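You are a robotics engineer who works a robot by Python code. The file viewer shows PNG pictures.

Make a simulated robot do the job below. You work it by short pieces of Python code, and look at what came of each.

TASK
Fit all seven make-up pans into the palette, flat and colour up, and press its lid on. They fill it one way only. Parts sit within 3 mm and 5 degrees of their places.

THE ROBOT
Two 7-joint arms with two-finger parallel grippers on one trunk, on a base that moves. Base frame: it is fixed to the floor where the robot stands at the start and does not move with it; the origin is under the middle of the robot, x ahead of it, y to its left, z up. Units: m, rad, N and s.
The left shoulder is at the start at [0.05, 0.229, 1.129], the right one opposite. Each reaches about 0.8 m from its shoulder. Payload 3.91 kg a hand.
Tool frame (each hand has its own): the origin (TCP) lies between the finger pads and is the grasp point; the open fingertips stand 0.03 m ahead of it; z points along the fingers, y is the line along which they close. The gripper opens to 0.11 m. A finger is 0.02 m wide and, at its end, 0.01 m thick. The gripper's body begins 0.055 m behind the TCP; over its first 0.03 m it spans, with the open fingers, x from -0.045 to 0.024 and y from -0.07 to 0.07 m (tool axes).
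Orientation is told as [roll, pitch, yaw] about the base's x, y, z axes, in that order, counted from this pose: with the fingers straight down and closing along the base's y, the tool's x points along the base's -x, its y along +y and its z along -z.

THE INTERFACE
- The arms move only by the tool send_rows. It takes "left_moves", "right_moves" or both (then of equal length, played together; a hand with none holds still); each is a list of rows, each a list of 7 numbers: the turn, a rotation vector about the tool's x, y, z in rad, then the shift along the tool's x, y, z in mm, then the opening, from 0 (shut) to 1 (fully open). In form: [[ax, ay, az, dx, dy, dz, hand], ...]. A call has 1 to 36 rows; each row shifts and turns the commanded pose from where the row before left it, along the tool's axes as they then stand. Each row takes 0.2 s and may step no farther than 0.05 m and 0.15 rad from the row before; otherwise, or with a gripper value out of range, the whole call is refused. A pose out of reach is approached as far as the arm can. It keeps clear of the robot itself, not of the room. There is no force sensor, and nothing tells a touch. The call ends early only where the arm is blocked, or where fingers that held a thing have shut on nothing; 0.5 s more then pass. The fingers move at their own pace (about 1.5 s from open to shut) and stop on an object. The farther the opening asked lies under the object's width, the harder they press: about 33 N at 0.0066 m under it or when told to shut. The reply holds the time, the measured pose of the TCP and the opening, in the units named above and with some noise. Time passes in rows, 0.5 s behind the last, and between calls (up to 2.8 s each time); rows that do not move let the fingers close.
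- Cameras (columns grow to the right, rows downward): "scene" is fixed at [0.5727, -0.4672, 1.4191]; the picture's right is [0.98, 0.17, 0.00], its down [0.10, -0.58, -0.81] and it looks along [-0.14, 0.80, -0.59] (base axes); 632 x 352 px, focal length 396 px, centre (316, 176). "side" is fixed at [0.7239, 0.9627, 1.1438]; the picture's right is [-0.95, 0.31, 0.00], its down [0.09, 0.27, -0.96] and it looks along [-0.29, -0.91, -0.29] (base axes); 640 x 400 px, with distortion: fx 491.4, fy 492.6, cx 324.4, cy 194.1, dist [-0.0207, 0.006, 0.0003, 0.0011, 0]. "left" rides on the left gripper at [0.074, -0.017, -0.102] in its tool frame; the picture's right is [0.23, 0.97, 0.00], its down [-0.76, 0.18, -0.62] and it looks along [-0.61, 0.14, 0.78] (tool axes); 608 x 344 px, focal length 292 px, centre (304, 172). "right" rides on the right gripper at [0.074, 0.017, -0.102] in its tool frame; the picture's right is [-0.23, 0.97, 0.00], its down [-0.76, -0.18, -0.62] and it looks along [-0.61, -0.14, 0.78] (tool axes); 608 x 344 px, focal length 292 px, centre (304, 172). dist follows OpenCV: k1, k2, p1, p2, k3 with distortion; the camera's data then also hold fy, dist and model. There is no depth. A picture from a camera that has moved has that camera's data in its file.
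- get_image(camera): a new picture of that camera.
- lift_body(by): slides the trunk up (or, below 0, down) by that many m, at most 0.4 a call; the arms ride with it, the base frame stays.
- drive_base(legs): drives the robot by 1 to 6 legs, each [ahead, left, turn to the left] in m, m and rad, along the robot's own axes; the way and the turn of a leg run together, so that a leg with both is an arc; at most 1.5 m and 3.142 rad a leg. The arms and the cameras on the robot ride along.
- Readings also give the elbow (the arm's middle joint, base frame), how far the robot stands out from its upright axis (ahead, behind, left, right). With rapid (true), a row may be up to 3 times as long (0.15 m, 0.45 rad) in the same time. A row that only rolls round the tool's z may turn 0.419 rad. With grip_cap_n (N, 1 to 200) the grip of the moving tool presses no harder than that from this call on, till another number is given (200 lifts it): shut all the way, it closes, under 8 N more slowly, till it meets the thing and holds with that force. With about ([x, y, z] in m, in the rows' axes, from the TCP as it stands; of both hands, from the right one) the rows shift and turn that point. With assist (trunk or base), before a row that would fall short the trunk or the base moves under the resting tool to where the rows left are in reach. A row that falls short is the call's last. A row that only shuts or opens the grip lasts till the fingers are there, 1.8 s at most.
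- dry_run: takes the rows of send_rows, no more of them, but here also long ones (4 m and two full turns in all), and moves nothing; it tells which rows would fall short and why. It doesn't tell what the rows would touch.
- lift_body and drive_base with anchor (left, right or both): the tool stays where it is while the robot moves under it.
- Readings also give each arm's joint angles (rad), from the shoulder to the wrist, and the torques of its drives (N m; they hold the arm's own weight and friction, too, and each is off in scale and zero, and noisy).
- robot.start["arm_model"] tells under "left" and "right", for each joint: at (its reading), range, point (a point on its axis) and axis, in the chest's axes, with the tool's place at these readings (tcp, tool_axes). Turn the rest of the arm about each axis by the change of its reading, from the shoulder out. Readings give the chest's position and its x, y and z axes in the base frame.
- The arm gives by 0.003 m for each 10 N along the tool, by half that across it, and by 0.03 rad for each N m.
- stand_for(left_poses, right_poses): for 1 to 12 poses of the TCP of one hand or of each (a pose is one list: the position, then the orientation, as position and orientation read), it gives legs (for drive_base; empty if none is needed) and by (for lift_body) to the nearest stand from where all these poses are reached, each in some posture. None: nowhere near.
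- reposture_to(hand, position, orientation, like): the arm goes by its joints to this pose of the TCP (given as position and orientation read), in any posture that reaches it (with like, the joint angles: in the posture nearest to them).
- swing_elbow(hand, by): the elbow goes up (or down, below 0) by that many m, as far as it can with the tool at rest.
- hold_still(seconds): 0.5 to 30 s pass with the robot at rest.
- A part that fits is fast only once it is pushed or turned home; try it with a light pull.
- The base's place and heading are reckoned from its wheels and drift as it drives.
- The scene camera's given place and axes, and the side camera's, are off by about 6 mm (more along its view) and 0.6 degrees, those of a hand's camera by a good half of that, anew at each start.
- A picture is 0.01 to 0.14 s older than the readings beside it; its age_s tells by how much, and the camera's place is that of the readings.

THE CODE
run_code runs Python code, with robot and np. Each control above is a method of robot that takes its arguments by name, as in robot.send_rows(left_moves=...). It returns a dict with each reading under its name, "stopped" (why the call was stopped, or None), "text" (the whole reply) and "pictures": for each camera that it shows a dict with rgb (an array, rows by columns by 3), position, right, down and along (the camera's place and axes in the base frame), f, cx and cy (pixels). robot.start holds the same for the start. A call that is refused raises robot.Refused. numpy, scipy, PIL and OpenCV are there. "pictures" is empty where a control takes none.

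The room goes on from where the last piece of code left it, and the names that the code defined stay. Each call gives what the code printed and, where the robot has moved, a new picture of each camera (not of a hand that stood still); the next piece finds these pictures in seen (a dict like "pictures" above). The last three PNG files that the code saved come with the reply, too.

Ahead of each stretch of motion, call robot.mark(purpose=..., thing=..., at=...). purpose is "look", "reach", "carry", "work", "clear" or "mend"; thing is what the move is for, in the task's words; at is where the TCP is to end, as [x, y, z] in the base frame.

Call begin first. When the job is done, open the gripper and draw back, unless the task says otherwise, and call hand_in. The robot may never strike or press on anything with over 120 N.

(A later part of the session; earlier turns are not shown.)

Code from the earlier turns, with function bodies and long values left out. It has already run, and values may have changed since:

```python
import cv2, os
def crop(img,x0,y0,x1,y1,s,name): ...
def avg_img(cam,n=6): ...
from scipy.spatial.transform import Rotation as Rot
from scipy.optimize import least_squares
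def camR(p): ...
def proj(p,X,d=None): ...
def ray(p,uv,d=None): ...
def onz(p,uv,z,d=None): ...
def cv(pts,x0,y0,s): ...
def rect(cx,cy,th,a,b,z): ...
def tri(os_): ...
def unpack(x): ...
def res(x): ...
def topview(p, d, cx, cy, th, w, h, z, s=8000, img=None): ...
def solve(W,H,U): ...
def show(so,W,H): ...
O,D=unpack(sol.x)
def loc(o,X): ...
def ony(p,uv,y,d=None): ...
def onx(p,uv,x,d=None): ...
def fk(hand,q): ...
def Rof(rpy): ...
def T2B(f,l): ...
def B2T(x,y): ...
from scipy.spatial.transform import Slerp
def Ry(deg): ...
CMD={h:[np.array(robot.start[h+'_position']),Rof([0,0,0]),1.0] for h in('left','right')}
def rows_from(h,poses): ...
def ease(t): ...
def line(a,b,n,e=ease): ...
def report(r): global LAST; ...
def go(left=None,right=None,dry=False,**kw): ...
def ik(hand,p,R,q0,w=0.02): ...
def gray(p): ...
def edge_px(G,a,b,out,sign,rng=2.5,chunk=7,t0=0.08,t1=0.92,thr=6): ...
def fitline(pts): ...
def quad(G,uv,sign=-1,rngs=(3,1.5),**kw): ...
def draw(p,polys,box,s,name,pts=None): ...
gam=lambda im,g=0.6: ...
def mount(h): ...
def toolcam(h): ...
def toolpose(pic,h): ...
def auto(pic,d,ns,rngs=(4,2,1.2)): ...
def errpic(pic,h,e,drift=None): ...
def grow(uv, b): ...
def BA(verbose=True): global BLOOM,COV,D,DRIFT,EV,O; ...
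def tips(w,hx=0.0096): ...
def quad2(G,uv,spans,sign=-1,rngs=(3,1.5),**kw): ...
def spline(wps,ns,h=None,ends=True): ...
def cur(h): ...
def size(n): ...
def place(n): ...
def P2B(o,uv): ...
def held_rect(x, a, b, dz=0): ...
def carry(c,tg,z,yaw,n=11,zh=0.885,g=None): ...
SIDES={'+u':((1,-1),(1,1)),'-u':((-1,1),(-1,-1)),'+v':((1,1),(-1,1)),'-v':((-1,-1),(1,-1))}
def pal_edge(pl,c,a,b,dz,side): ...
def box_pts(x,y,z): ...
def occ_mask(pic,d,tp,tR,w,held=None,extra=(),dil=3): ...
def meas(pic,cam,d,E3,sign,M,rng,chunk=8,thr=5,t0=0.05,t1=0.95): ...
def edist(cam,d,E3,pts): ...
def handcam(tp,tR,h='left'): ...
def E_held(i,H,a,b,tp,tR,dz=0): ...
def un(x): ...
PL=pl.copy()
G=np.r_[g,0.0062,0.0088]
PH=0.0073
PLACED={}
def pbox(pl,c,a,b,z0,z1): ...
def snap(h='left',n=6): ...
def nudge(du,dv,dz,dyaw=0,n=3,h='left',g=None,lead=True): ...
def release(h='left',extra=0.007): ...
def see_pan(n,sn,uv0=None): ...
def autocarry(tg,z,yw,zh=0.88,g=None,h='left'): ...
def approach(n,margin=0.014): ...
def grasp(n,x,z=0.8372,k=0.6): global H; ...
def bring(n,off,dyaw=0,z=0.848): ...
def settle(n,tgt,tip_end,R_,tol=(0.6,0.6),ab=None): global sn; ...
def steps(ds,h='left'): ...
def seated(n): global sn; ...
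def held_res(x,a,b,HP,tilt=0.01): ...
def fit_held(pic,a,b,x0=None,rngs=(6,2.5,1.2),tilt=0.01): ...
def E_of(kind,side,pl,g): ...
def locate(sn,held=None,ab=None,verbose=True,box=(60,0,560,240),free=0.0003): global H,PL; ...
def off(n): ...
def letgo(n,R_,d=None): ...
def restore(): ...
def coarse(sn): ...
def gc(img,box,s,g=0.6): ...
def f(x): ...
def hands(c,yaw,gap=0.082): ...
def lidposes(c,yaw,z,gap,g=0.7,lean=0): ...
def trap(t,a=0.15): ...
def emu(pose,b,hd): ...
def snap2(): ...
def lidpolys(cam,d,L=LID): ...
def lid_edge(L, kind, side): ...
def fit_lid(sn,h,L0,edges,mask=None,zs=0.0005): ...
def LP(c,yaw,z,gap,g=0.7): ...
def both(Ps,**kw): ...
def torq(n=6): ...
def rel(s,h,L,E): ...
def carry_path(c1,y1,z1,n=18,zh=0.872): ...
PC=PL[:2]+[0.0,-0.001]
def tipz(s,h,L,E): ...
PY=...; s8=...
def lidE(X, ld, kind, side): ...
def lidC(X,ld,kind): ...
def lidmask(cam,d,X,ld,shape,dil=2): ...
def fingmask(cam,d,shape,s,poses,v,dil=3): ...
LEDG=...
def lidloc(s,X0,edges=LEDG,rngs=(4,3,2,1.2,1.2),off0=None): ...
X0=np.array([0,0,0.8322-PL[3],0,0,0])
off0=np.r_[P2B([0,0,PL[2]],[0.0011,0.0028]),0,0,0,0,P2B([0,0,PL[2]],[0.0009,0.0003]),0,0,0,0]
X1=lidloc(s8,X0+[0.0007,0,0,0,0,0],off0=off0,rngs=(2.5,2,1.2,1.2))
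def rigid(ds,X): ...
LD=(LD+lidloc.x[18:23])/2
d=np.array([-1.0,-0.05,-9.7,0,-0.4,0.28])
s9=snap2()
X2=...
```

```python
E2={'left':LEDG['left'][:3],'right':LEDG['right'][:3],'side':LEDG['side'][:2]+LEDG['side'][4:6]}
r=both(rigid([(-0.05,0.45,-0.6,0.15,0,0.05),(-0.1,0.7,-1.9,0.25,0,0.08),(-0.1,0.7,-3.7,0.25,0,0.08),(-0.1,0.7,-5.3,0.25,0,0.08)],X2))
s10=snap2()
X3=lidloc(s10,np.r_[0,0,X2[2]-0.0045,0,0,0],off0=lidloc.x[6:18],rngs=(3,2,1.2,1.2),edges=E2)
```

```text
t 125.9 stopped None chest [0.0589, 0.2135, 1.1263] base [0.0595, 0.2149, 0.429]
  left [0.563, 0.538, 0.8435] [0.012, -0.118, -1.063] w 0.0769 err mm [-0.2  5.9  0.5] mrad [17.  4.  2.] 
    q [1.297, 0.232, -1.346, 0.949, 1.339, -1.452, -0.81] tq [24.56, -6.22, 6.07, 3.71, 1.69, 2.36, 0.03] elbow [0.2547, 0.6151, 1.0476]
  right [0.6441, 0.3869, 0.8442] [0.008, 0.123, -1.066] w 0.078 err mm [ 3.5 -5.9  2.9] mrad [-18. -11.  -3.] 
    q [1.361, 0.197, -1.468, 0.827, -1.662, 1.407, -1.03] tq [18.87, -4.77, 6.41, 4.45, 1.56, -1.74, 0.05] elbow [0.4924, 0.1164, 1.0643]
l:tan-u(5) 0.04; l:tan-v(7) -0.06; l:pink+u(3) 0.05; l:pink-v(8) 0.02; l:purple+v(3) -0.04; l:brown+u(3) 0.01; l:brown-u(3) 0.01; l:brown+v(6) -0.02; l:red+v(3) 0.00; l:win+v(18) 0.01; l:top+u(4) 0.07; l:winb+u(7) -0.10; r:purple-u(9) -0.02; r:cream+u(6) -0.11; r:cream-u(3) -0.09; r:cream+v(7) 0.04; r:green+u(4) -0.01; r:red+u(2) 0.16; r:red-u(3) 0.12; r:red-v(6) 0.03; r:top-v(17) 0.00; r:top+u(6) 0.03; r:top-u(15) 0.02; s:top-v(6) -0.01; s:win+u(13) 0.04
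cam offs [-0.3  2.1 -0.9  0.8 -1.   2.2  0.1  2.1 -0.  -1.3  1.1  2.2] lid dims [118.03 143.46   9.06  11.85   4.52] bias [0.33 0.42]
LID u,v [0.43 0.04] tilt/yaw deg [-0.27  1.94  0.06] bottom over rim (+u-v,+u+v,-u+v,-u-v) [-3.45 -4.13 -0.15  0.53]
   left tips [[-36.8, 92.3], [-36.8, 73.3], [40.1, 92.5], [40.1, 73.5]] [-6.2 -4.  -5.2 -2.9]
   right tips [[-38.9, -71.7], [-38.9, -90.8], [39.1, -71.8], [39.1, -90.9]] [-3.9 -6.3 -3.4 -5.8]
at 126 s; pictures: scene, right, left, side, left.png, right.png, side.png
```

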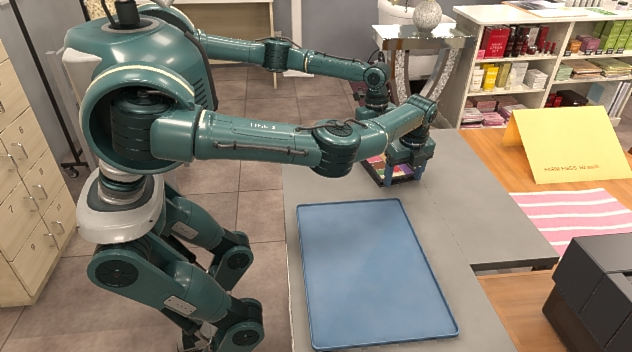

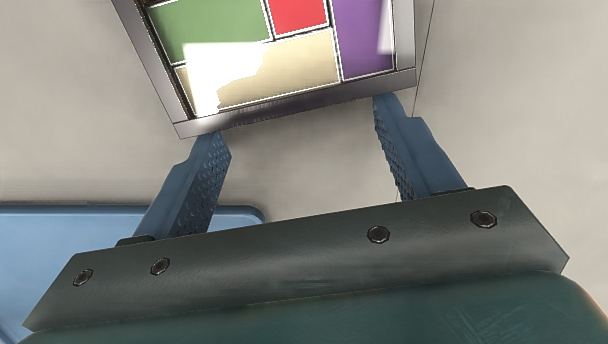

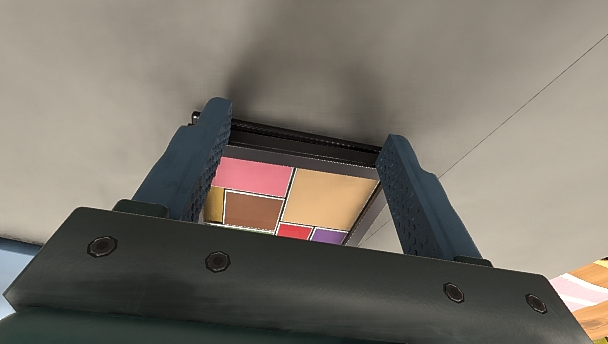

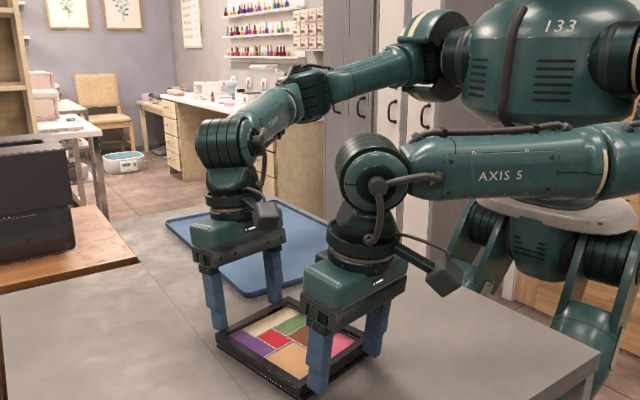

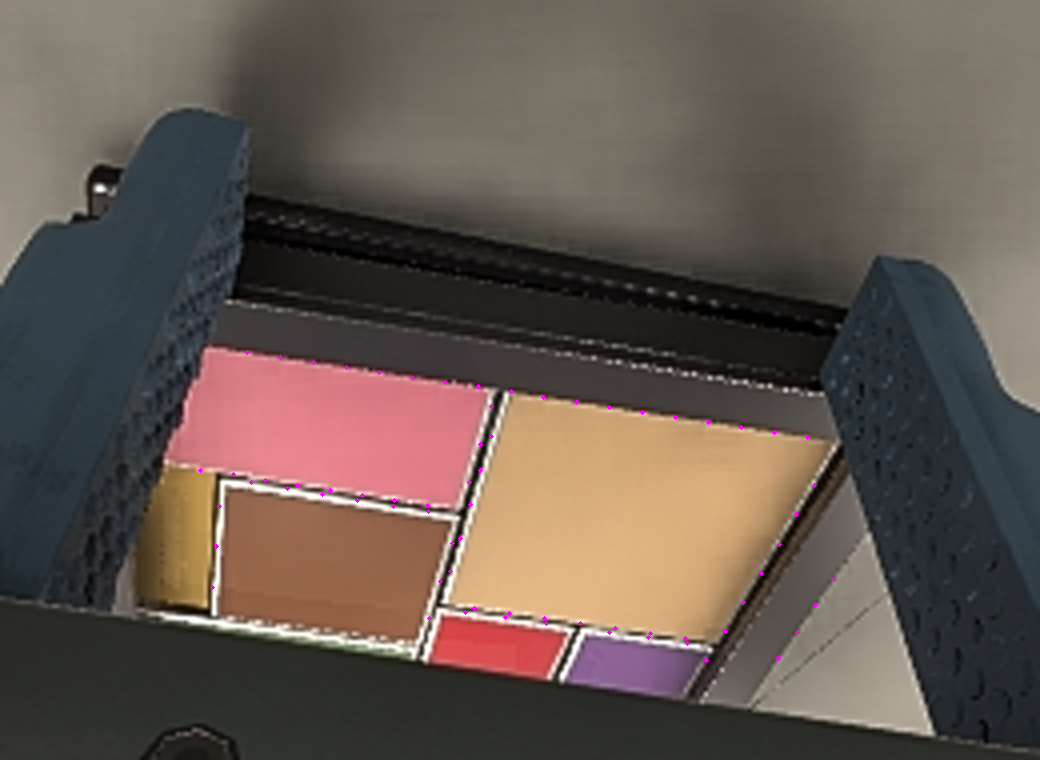

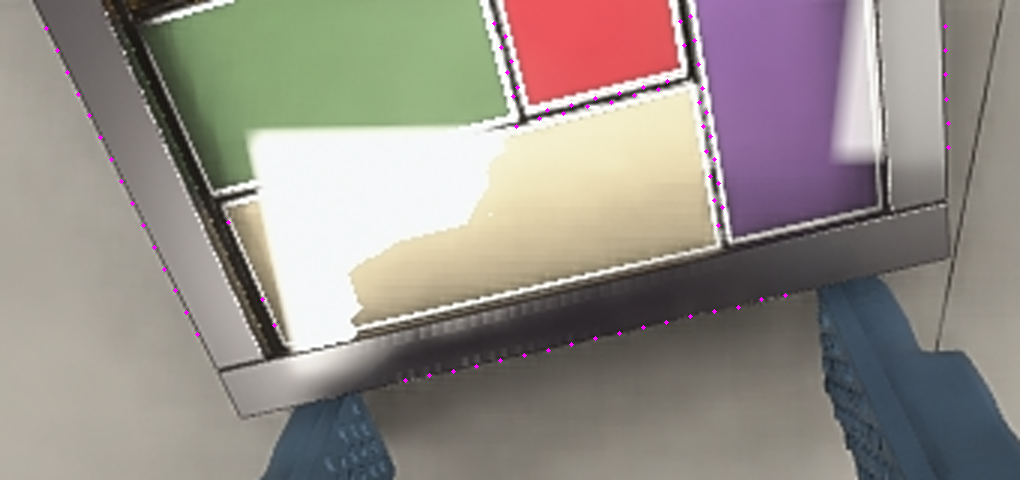

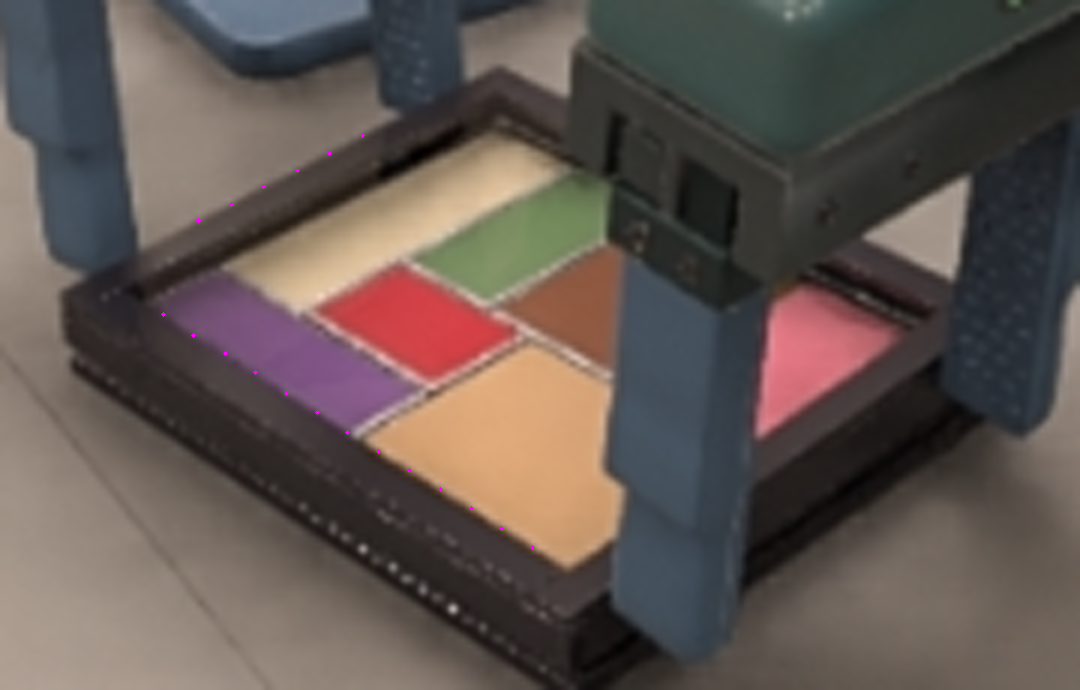

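```python
E2['left']=LEDG['left'][:2]
r=both(rigid([(-0.6,0,0.2),(-1.2,0,0.1),(-1.3,0,-0.4,0,-0.15,0)],X3))
s11=snap2()
X4=lidloc(s11,X3+np.r_[-0.0007,0,-0.0005,0,0,0],off0=lidloc.x[6:18],rngs=(3,2,1.2,1.2),edges=E2)
```

```text
t 126.7 stopped None chest [0.0591, 0.2134, 1.1263] base [0.0595, 0.2149, 0.429]
  left [0.5605, 0.5366, 0.8433] [0.013, -0.116, -1.065] w 0.0769 err mm [-1.5  5.2  0.7] mrad [18.  6.  0.] 
    q [1.293, 0.239, -1.346, 0.965, 1.337, -1.45, -0.801] tq [24.6, -5.87, 6.2, 3.93, 1.75, 2.36, -0.02] elbow [0.2544, 0.6163, 1.0491]
  right [0.6433, 0.3864, 0.8432] [0.01, 0.121, -1.066] w 0.078 err mm [ 3.9 -5.7  2.3] mrad [-20. -11.  -4.] 
    q [1.36, 0.204, -1.47, 0.843, -1.665, 1.405, -1.021] tq [18.81, -4.98, 6.54, 4.48, 1.7, -1.87, 0.11] elbow [0.4885, 0.1129, 1.0655]
l:tan-u(6) 0.03; l:tan-v(7) -0.06; l:pink+u(3) 0.05; l:pink-v(8) 0.03; l:purple+v(3) -0.04; l:brown+u(3) 0.03; l:brown-u(3) 0.02; l:brown+v(6) -0.03; l:red+v(3) -0.02; l:win+v(19) 0.04; l:top+u(5) -0.05; r:purple-u(8) -0.01; r:cream+u(6) -0.12; r:cream-u(5) -0.10; r:cream+v(7) 0.02; r:green+u(4) -0.01; r:green-v(2) 0.02; r:red+u(2) 0.22; r:red-u(3) 0.15; r:red-v(6) 0.02; r:top-v(17) -0.00; r:top+u(6) 0.05; r:top-u(15) 0.02; s:top-v(6) -0.02; s:win+u(13) 0.00; s:win+v(2) -0.19
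cam offs [ 0.7  2.7  0.1  1.9 -1.3  3.  -0.3  1.7  0.1 -1.5  2.6  2.6] lid dims [117.52 143.24   8.38  11.85   3.  ] bias [0.33 0.45]
LID u,v [-0.13  0.22] tilt/yaw deg [-0.12  0.72  0.11] bottom over rim (+u-v,+u+v,-u+v,-u-v) [-3.35 -3.64 -2.16 -1.86]
   left tips [[-38.2, 92.4], [-38.2, 73.3], [38.6, 92.6], [38.7, 73.5]] [-5.8 -3.5 -4.6 -2.4]
   right tips [[-40.6, -71.5], [-40.6, -90.6], [37.4, -71.6], [37.4, -90.7]] [-3.3 -5.6 -2.8 -5.1]
at 127 s; pictures: scene, side, left.png, right.png, side.png
```

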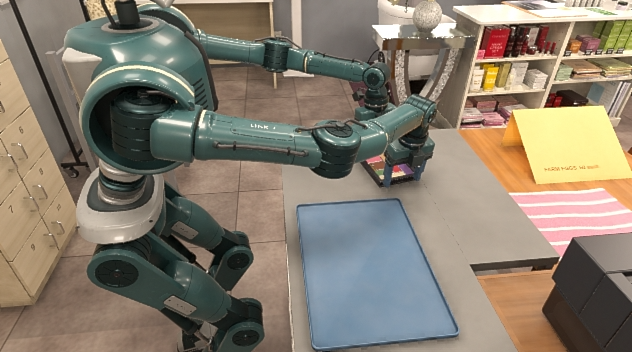

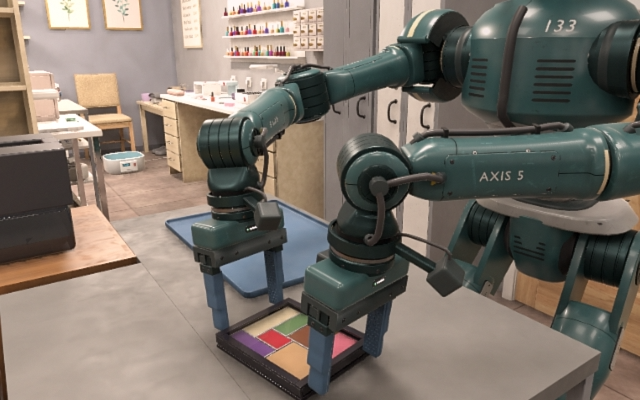

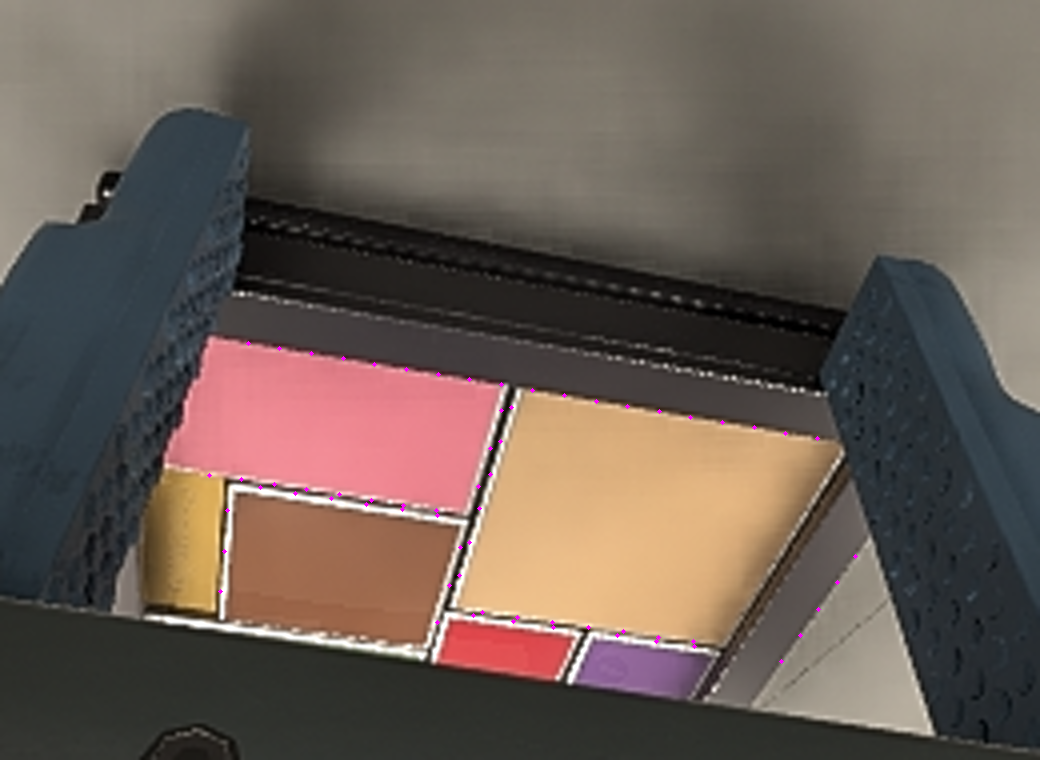

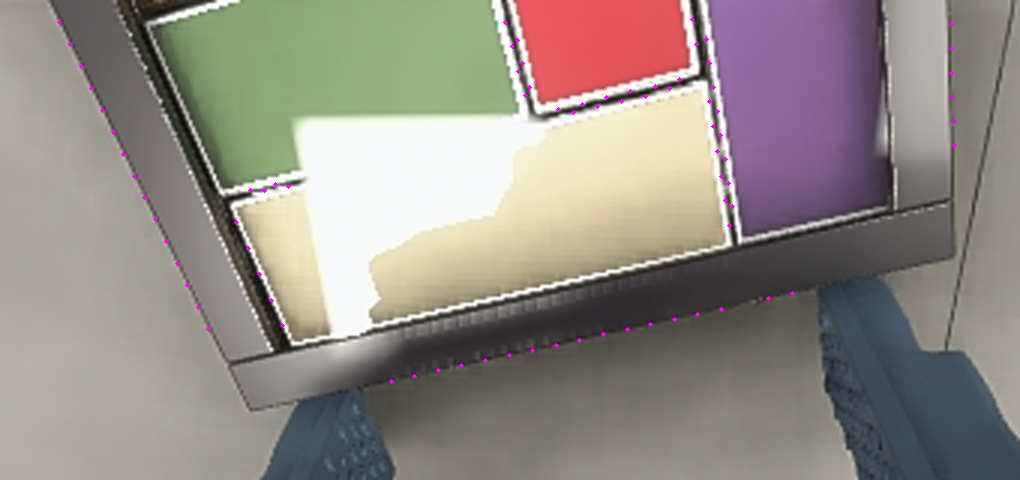

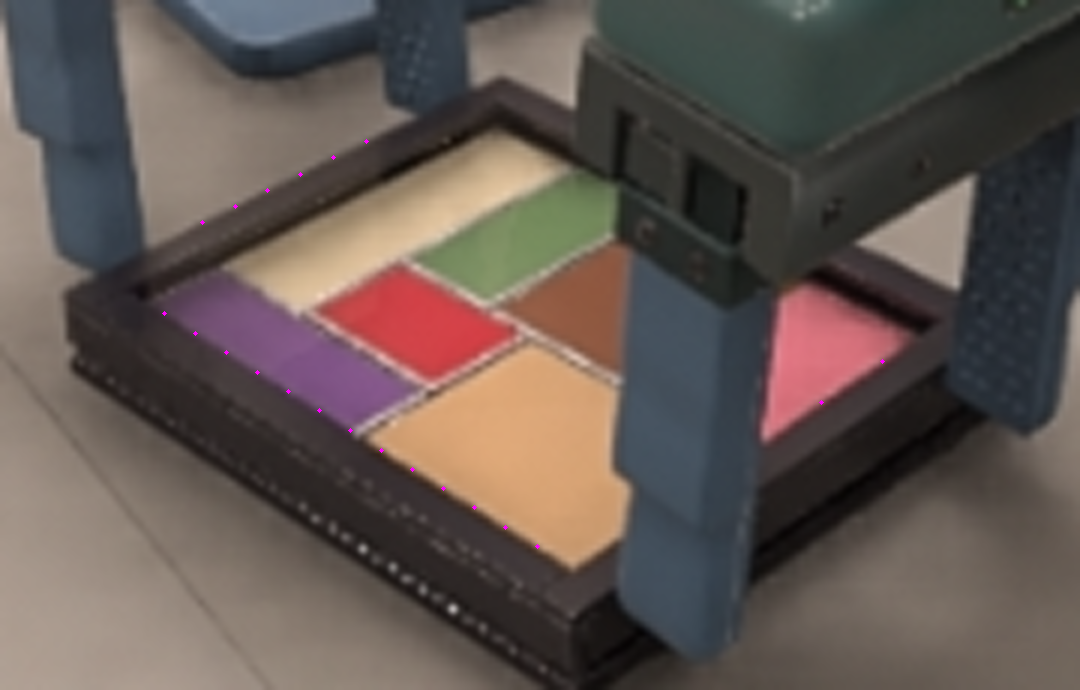

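```python
r=both(rigid([(0.0,0,-1.0,0,-0.2,0),(0.0,-0.05,-2.6,0.05,-0.35,0),(0.0,-0.1,-3.8,0.05,-0.35,0)],X4))
s12=snap2()
X5=lidloc(s12,np.r_[0,0,X4[2]-0.0025,0,0,0],off0=lidloc.x[6:18],rngs=(3,2,1.2,1.2),edges=E2); print('top z',PL[3]+X5[2])
```

```text
t 127.7 stopped None chest [0.059, 0.2134, 1.1263] base [0.0595, 0.2149, 0.429]
  left [0.5617, 0.5375, 0.841] [0.017, -0.113, -1.064] w 0.0769 err mm [-0.2  6.3  2.1] mrad [19.  9.  2.] 
    q [1.288, 0.236, -1.349, 0.962, 1.326, -1.443, -0.798] tq [23.5, -5.67, 5.99, 3.64, 1.58, 2.18, 0.02] elbow [0.2534, 0.615, 1.0453]
  right [0.6434, 0.3867, 0.8402] [0.015, 0.128, -1.059] w 0.078 err mm [ 4.1 -5.2  3.2] mrad [-15.  -8.   3.] 
    q [1.351, 0.213, -1.47, 0.853, -1.667, 1.389, -1.023] tq [18.8, -5.15, 6.17, 3.85, 1.48, -1.71, 0.07] elbow [0.4902, 0.1092, 1.0612]
l:tan-u(6) 0.03; l:tan-v(7) -0.06; l:pink+u(4) 0.05; l:pink-v(8) -0.01; l:purple+v(2) -0.07; l:brown+u(2) 0.08; l:brown-u(2) 0.07; l:brown+v(6) -0.02; l:red+v(2) -0.03; l:win+v(19) 0.00; l:top+u(5) -0.03; r:purple-u(8) -0.00; r:cream+u(6) -0.03; r:cream+v(8) 0.01; r:green+u(4) 0.01; r:green-v(3) 0.03; r:red+u(2) -0.01; r:red-u(3) -0.01; r:red-v(6) 0.01; r:top-v(14) -0.00; r:top+u(6) 0.03; r:top-u(15) 0.01; s:top-v(6) 0.01; s:win+u(13) 0.01
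cam offs [-0.2  2.8 -1.6  0.8 -0.6  2.2 -0.4  1.7 -1.   0.   0.1  1. ] lid dims [117.44 143.32   8.3   11.85   3.  ] bias [0.36 0.36]
LID u,v [ 0.03 -0.05] tilt/yaw deg [-0.27 -0.03  0.23] bottom over rim (+u-v,+u+v,-u+v,-u-v) [-3.96 -4.65 -4.71 -4.02]
   left tips [[-37.8, 92.4], [-37.8, 73.3], [39.1, 92.6], [39.1, 73.6]] [-8.3 -6.1 -6.8 -4.7]
   right tips [[-41.0, -72.0], [-40.9, -91.1], [37.0, -71.8], [37.1, -90.9]] [-6.8 -9.2 -5.5 -8. ]
top z 0.8154480377557705
at 128 s; pictures: scene, right, left, side, left.png, right.png, side.png
```

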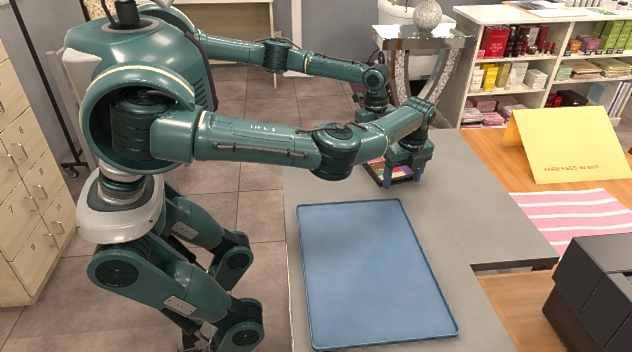

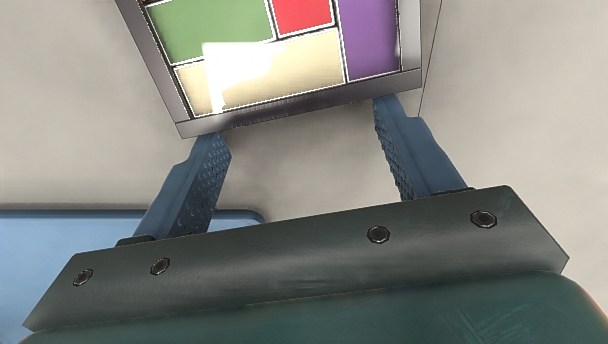

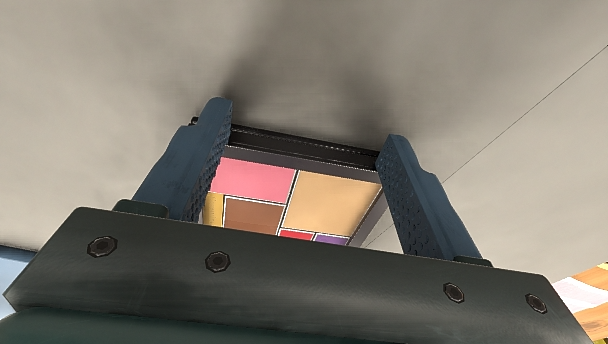

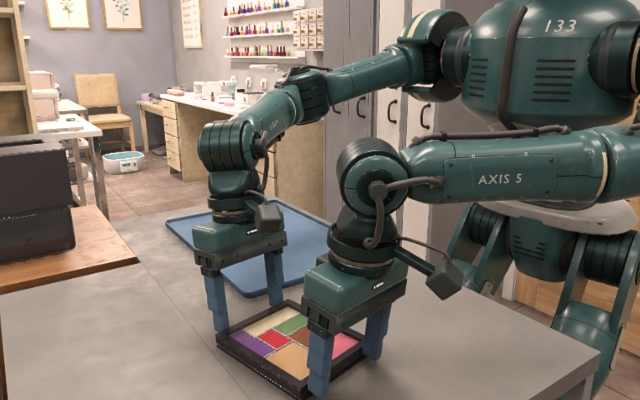

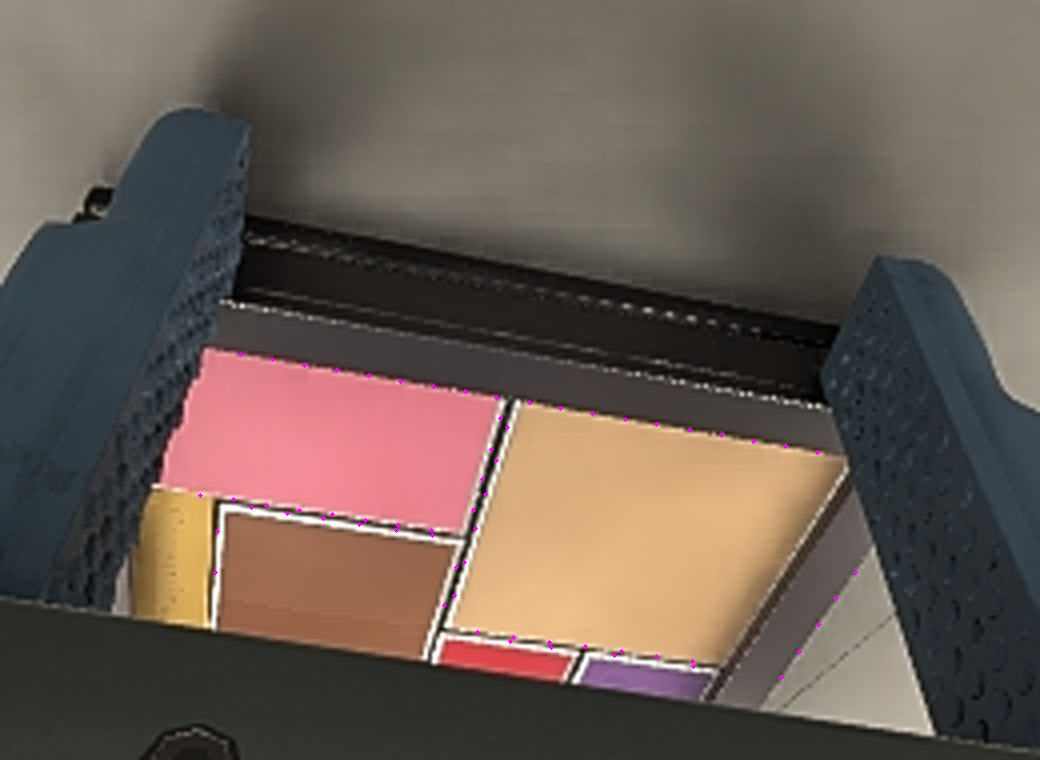

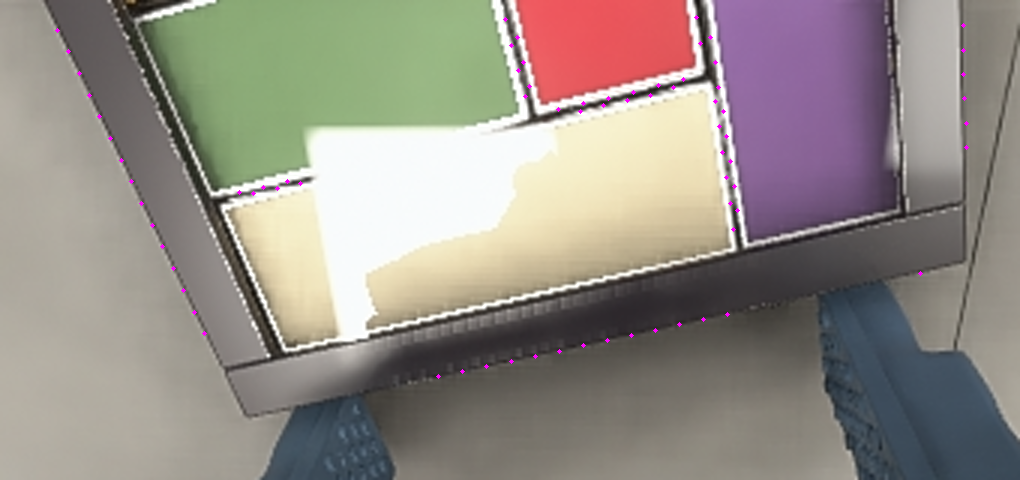

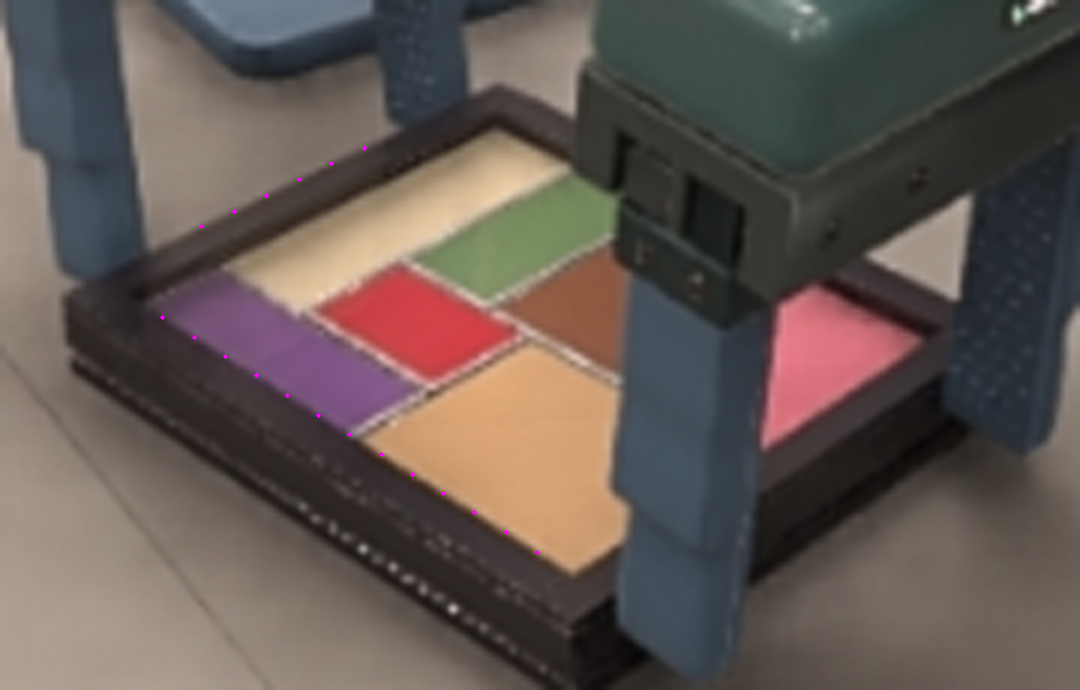

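```python
PC2=P2B([*PC,PL[2]],[-0.0020,0.0]); PY2=PY+np.radians(0.4)
Ps=[LP(PC2,PY2,z,g) for z,g in[(0.8392,0.0795),(0.8398,0.0840),(0.8445,0.0858),(0.8520,0.0845),(0.8555,0.0780),(0.8545,0.0715),(0.8525,0.0700)]]
# blend the small tilt out over the first rows
for h in('left','right'):
    sl=Slerp([0,1],Rot.from_matrix([CMD[h][1],Ps[0][h][1]]))
    for i,sx in enumerate((0.1,0.35,0.7)): Ps[i][h][1]=sl(sx).as_matrix()
r=both(Ps+[LP(PC2,PY2,0.838,0.070)],dry=True)
if 'every row is in reach' in r['text']:
    robot.mark(purpose='reach',thing='lid',at=[float(v) for v in Ps[-1]['left'][0]])
    r=both(Ps); TH=torq(1)
    s13=snap2()
    for h in('left','right'):
        sn=s13[h]; T=tips(sn['w'])@sn['tR'].T+sn['tp']+lidloc.x[6+6*(h=='right'):9+6*(h=='right')]; print(h,loc(PL,T).round(1).tolist(),((T[:,2]-0.8154)*1000).round(1))
    X6=lidloc(s13,X5,off0=lidloc.x[6:18],rngs=(3,2,1.2,1.2),edges=E2); print('top z',PL[3]+X6[2])
```

```text
every row is in reach
t 129.4 stopped None chest [0.059, 0.2134, 1.1263] base [0.0595, 0.2149, 0.429]
  left [0.5668, 0.5266, 0.8541] [0.011, -0.14, -1.061] w 0.0769 err mm [1.3 0.1 1.9] mrad [  5. -10.   4.] 
    q [1.304, 0.218, -1.325, 0.951, 1.344, -1.461, -0.796] tq [23.9, -0.97, 4.48, 1.36, 0.14, 0.2, -0.05] elbow [0.2586, 0.6098, 1.0512]
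  right [0.6374, 0.3962, 0.8536] [0.005, 0.141, -1.061] w 0.078 err mm [-0.2 -0.7  2.4] mrad [ 4. -4.  1.] 
    q [1.374, 0.19, -1.459, 0.845, -1.648, 1.417, -1.012] tq [18.9, -0.23, 4.75, 1.16, 0.09, -0.15, 0.06] elbow [0.4906, 0.1183, 1.0709]
left [[-38.3, 80.6], [-38.3, 61.6], [38.5, 80.9], [38.6, 61.9]] [5.  7.7 5.8 8.4]
right [[-41.8, -59.0], [-41.8, -78.0], [36.2, -58.9], [36.2, -77.9]] [8.2 5.5 8.5 5.8]
l:tan-u(7) 0.02; l:tan-v(7) -0.06; l:pink+u(4) 0.05; l:pink-v(8) 0.03; l:purple-u(3) 0.03; l:purple+v(3) -0.04; l:cream+v(7) 0.14; l:green+u(2) -0.12; l:green+v(7) -0.27; l:brown+u(3) 0.01; l:brown-u(4) -0.02; l:brown+v(6) 0.12; l:red+u(3) 0.10; l:red-u(3) -0.00; l:red+v(3) -0.03; l:win+v(17) 0.02; l:top+u(6) -0.07; r:purple-u(11) -0.01; r:cream+u(5) -0.06; r:cream+v(7) -0.03; r:green+u(4) 0.05; r:green+v(11) 0.10; r:brown-v(7) 0.09; r:red+u(5) -0.06; r:red-u(5) -0.01; r:red-v(5) 0.01; r:top-v(16) -0.02; r:top+u(9) 0.05; r:top-u(16) 0.01; s:top-v(5) 0.02; s:win+u(13) 0.01; s:win+v(6) -0.05
cam offs [-0.   2.7 -0.2  3.1 -1.4  3.3  0.6  1.  -0.5  0.2  0.3  1. ] lid dims [117.36 143.2    8.39  11.85   3.  ] bias [0.36 0.47]
LID u,v [ 0.32 -0.01] tilt/yaw deg [-0.26  0.14  0.19] bottom over rim (+u-v,+u+v,-u+v,-u-v) [-4.03 -4.68 -4.4  -3.74]
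   left tips [[-38.2, 80.3], [-38.1, 61.3], [38.7, 80.9], [38.8, 61.8]] [6.2 8.8 7.2 9.8]
   right tips [[-41.3, -60.2], [-41.2, -79.2], [36.7, -60.0], [36.8, -79.0]] [8.6 5.9 8.9 6.2]
top z 0.8155715441857337
at 129 s; pictures: scene, right, left, side, left.png, right.png, side.png
```

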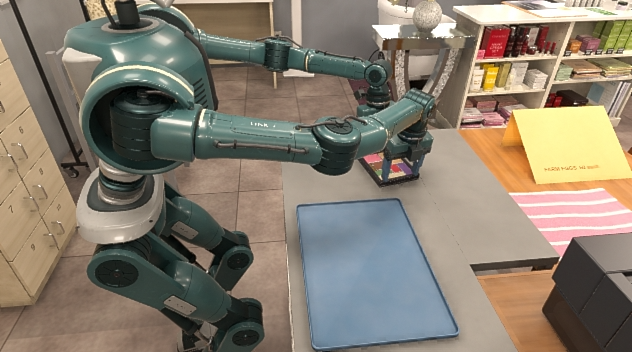

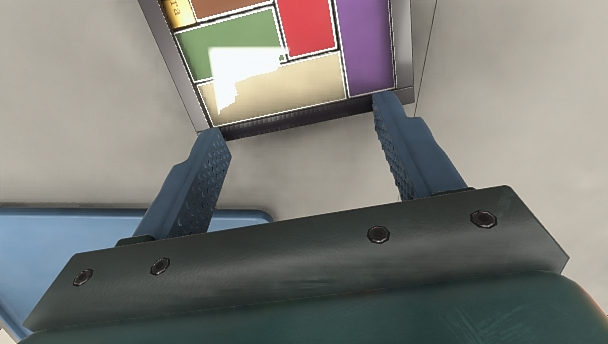

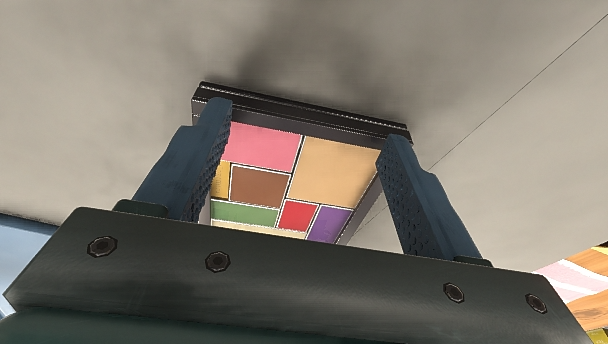

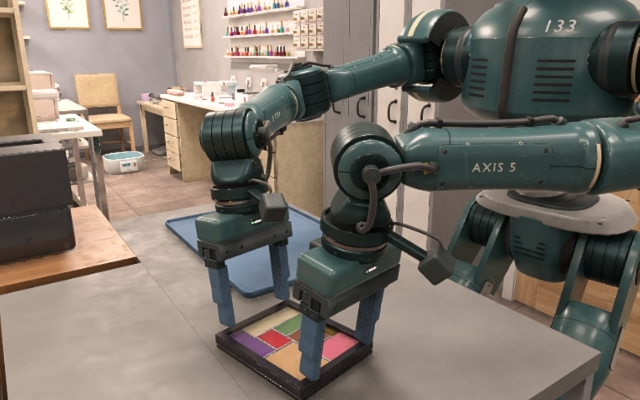

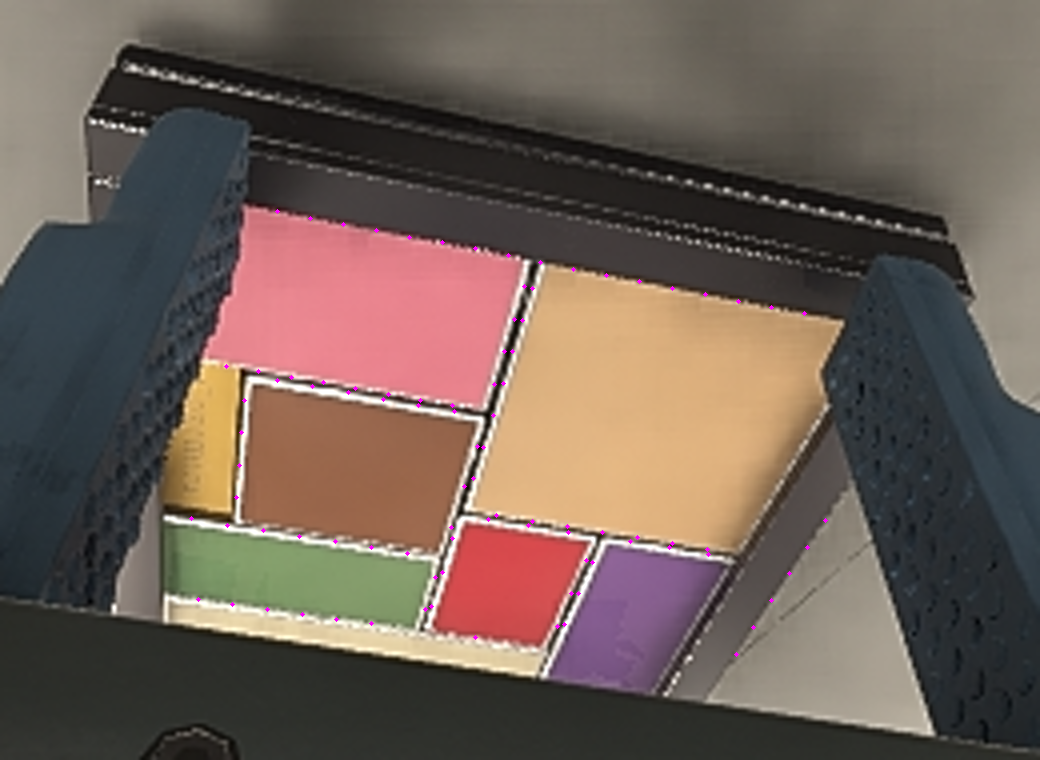

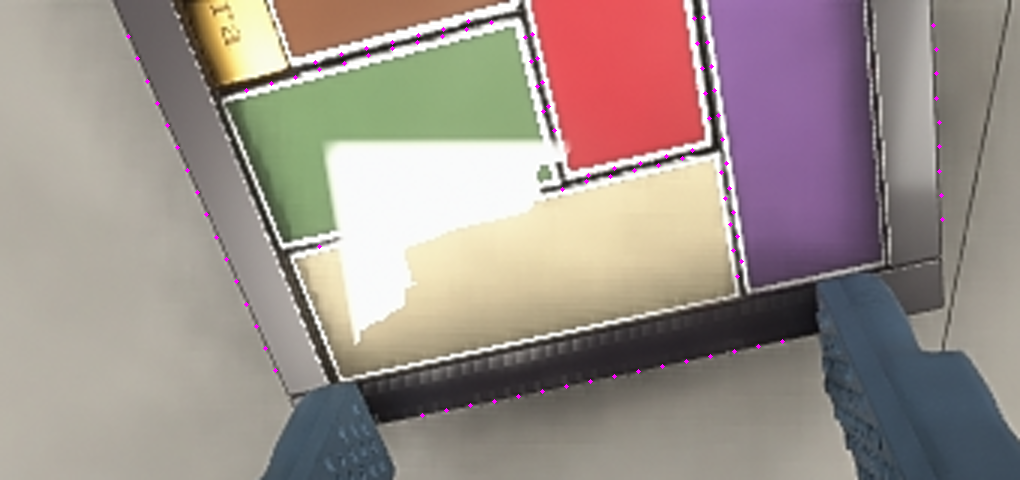

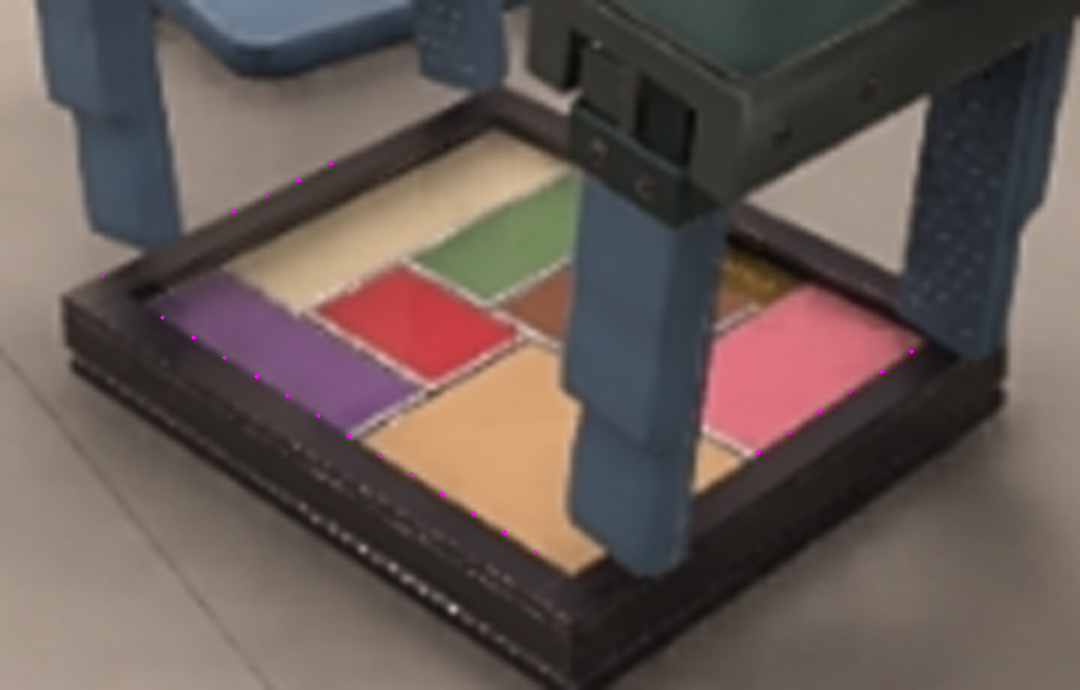

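```python
PC3=P2B([*PC2,PL[2]],[0.0008,-0.0005])
Ps=[LP(PC3,PY2,z,0.0695) for z in(0.8505,0.8478,0.8450,0.8425,0.8405,0.8398)]
robot.mark(purpose='work',thing='lid',at=[float(v) for v in Ps[-1]['left'][0]])
r=both(Ps); T1=torq(1); print({h:(T1[h]-TH[h]).round(2) for h in T1})
s14=snap2()
X7=lidloc(s14,X6-[0,0,0.001,0,0,0],off0=lidloc.x[6:18],rngs=(3,2,1.2,1.2),edges=E2); print('top z',PL[3]+X7[2])
```

```text
t 130.9 stopped None chest [0.0572, 0.214, 1.1258] base [0.0595, 0.2149, 0.429]
  left [0.5665, 0.5264, 0.8474] [0.006, -0.144, -1.06] w 0.0769 err mm [-0.2  0.4  7.9] mrad [-1. -7.  4.] 
    q [1.292, 0.206, -1.323, 0.923, 1.34, -1.45, -0.812] tq [16.61, -0.81, 2.58, 1.0, 0.1, -0.03, -0.1] elbow [0.2596, 0.6091, 1.0468]
  right [0.6368, 0.3964, 0.8455] [0.005, 0.143, -1.059] w 0.0781 err mm [-1.5 -0.9  7. ] mrad [ 5. -3.  3.] 
    q [1.361, 0.178, -1.461, 0.815, -1.648, 1.405, -1.03] tq [13.01, 0.42, 2.48, 0.79, 0.04, 0.09, 0.0] elbow [0.4902, 0.1205, 1.0651]
{'left': array([-7.29,  0.16, -1.9 , -0.36, -0.04, -0.23, -0.05]), 'right': array([-5.89,  0.65, -2.27, -0.37, -0.05,  0.24, -0.06])}
l:tan-u(7) 0.02; l:tan-v(7) -0.07; l:pink+u(4) 0.05; l:pink-v(8) 0.02; l:purple-u(2) 0.04; l:purple+v(3) -0.03; l:green+v(8) -0.11; l:brown+u(3) -0.05; l:brown-u(4) 0.05; l:brown+v(6) 0.10; l:red+u(2) 0.15; l:red-u(2) -0.10; l:red+v(3) -0.04; l:win+v(17) -0.01; l:top+u(5) -0.08; r:purple-u(11) -0.01; r:cream+u(5) -0.05; r:cream+v(8) 0.03; r:green+u(4) -0.02; r:green+v(12) 0.16; r:green-v(2) 0.12; r:brown-u(2) -0.15; r:brown-v(9) 0.07; r:red+u(5) -0.05; r:red-u(4) 0.05; r:red-v(5) -0.00; r:top-v(17) -0.01; r:top+u(9) 0.08; r:top-u(17) 0.02; s:top-v(3) 0.01; s:win+u(13) -0.00; s:win+v(5) -0.00
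cam offs [ 0.9  2.6 -1.1  5.3 -0.3  2.9  0.3  1.9 -0.5 -0.1  1.3  1.1] lid dims [117.58 143.22   8.4   11.85   3.  ] bias [0.35 0.53]
LID u,v [0.08 0.32] tilt/yaw deg [-0.23  0.07  0.3 ] bottom over rim (+u-v,+u+v,-u+v,-u-v) [-5.24 -5.81 -5.67 -5.1 ]
   left tips [[-38.2, 79.3], [-38.1, 60.2], [38.7, 79.8], [38.8, 60.7]] [0.2 2.8 0.9 3.6]
   right tips [[-40.8, -59.6], [-40.8, -78.6], [37.3, -59.3], [37.3, -78.3]] [3.1 0.3 3.3 0.6]
top z 0.8143303907872231
at 131 s; pictures: scene, right, left, side, left.png, right.png, side.png
```

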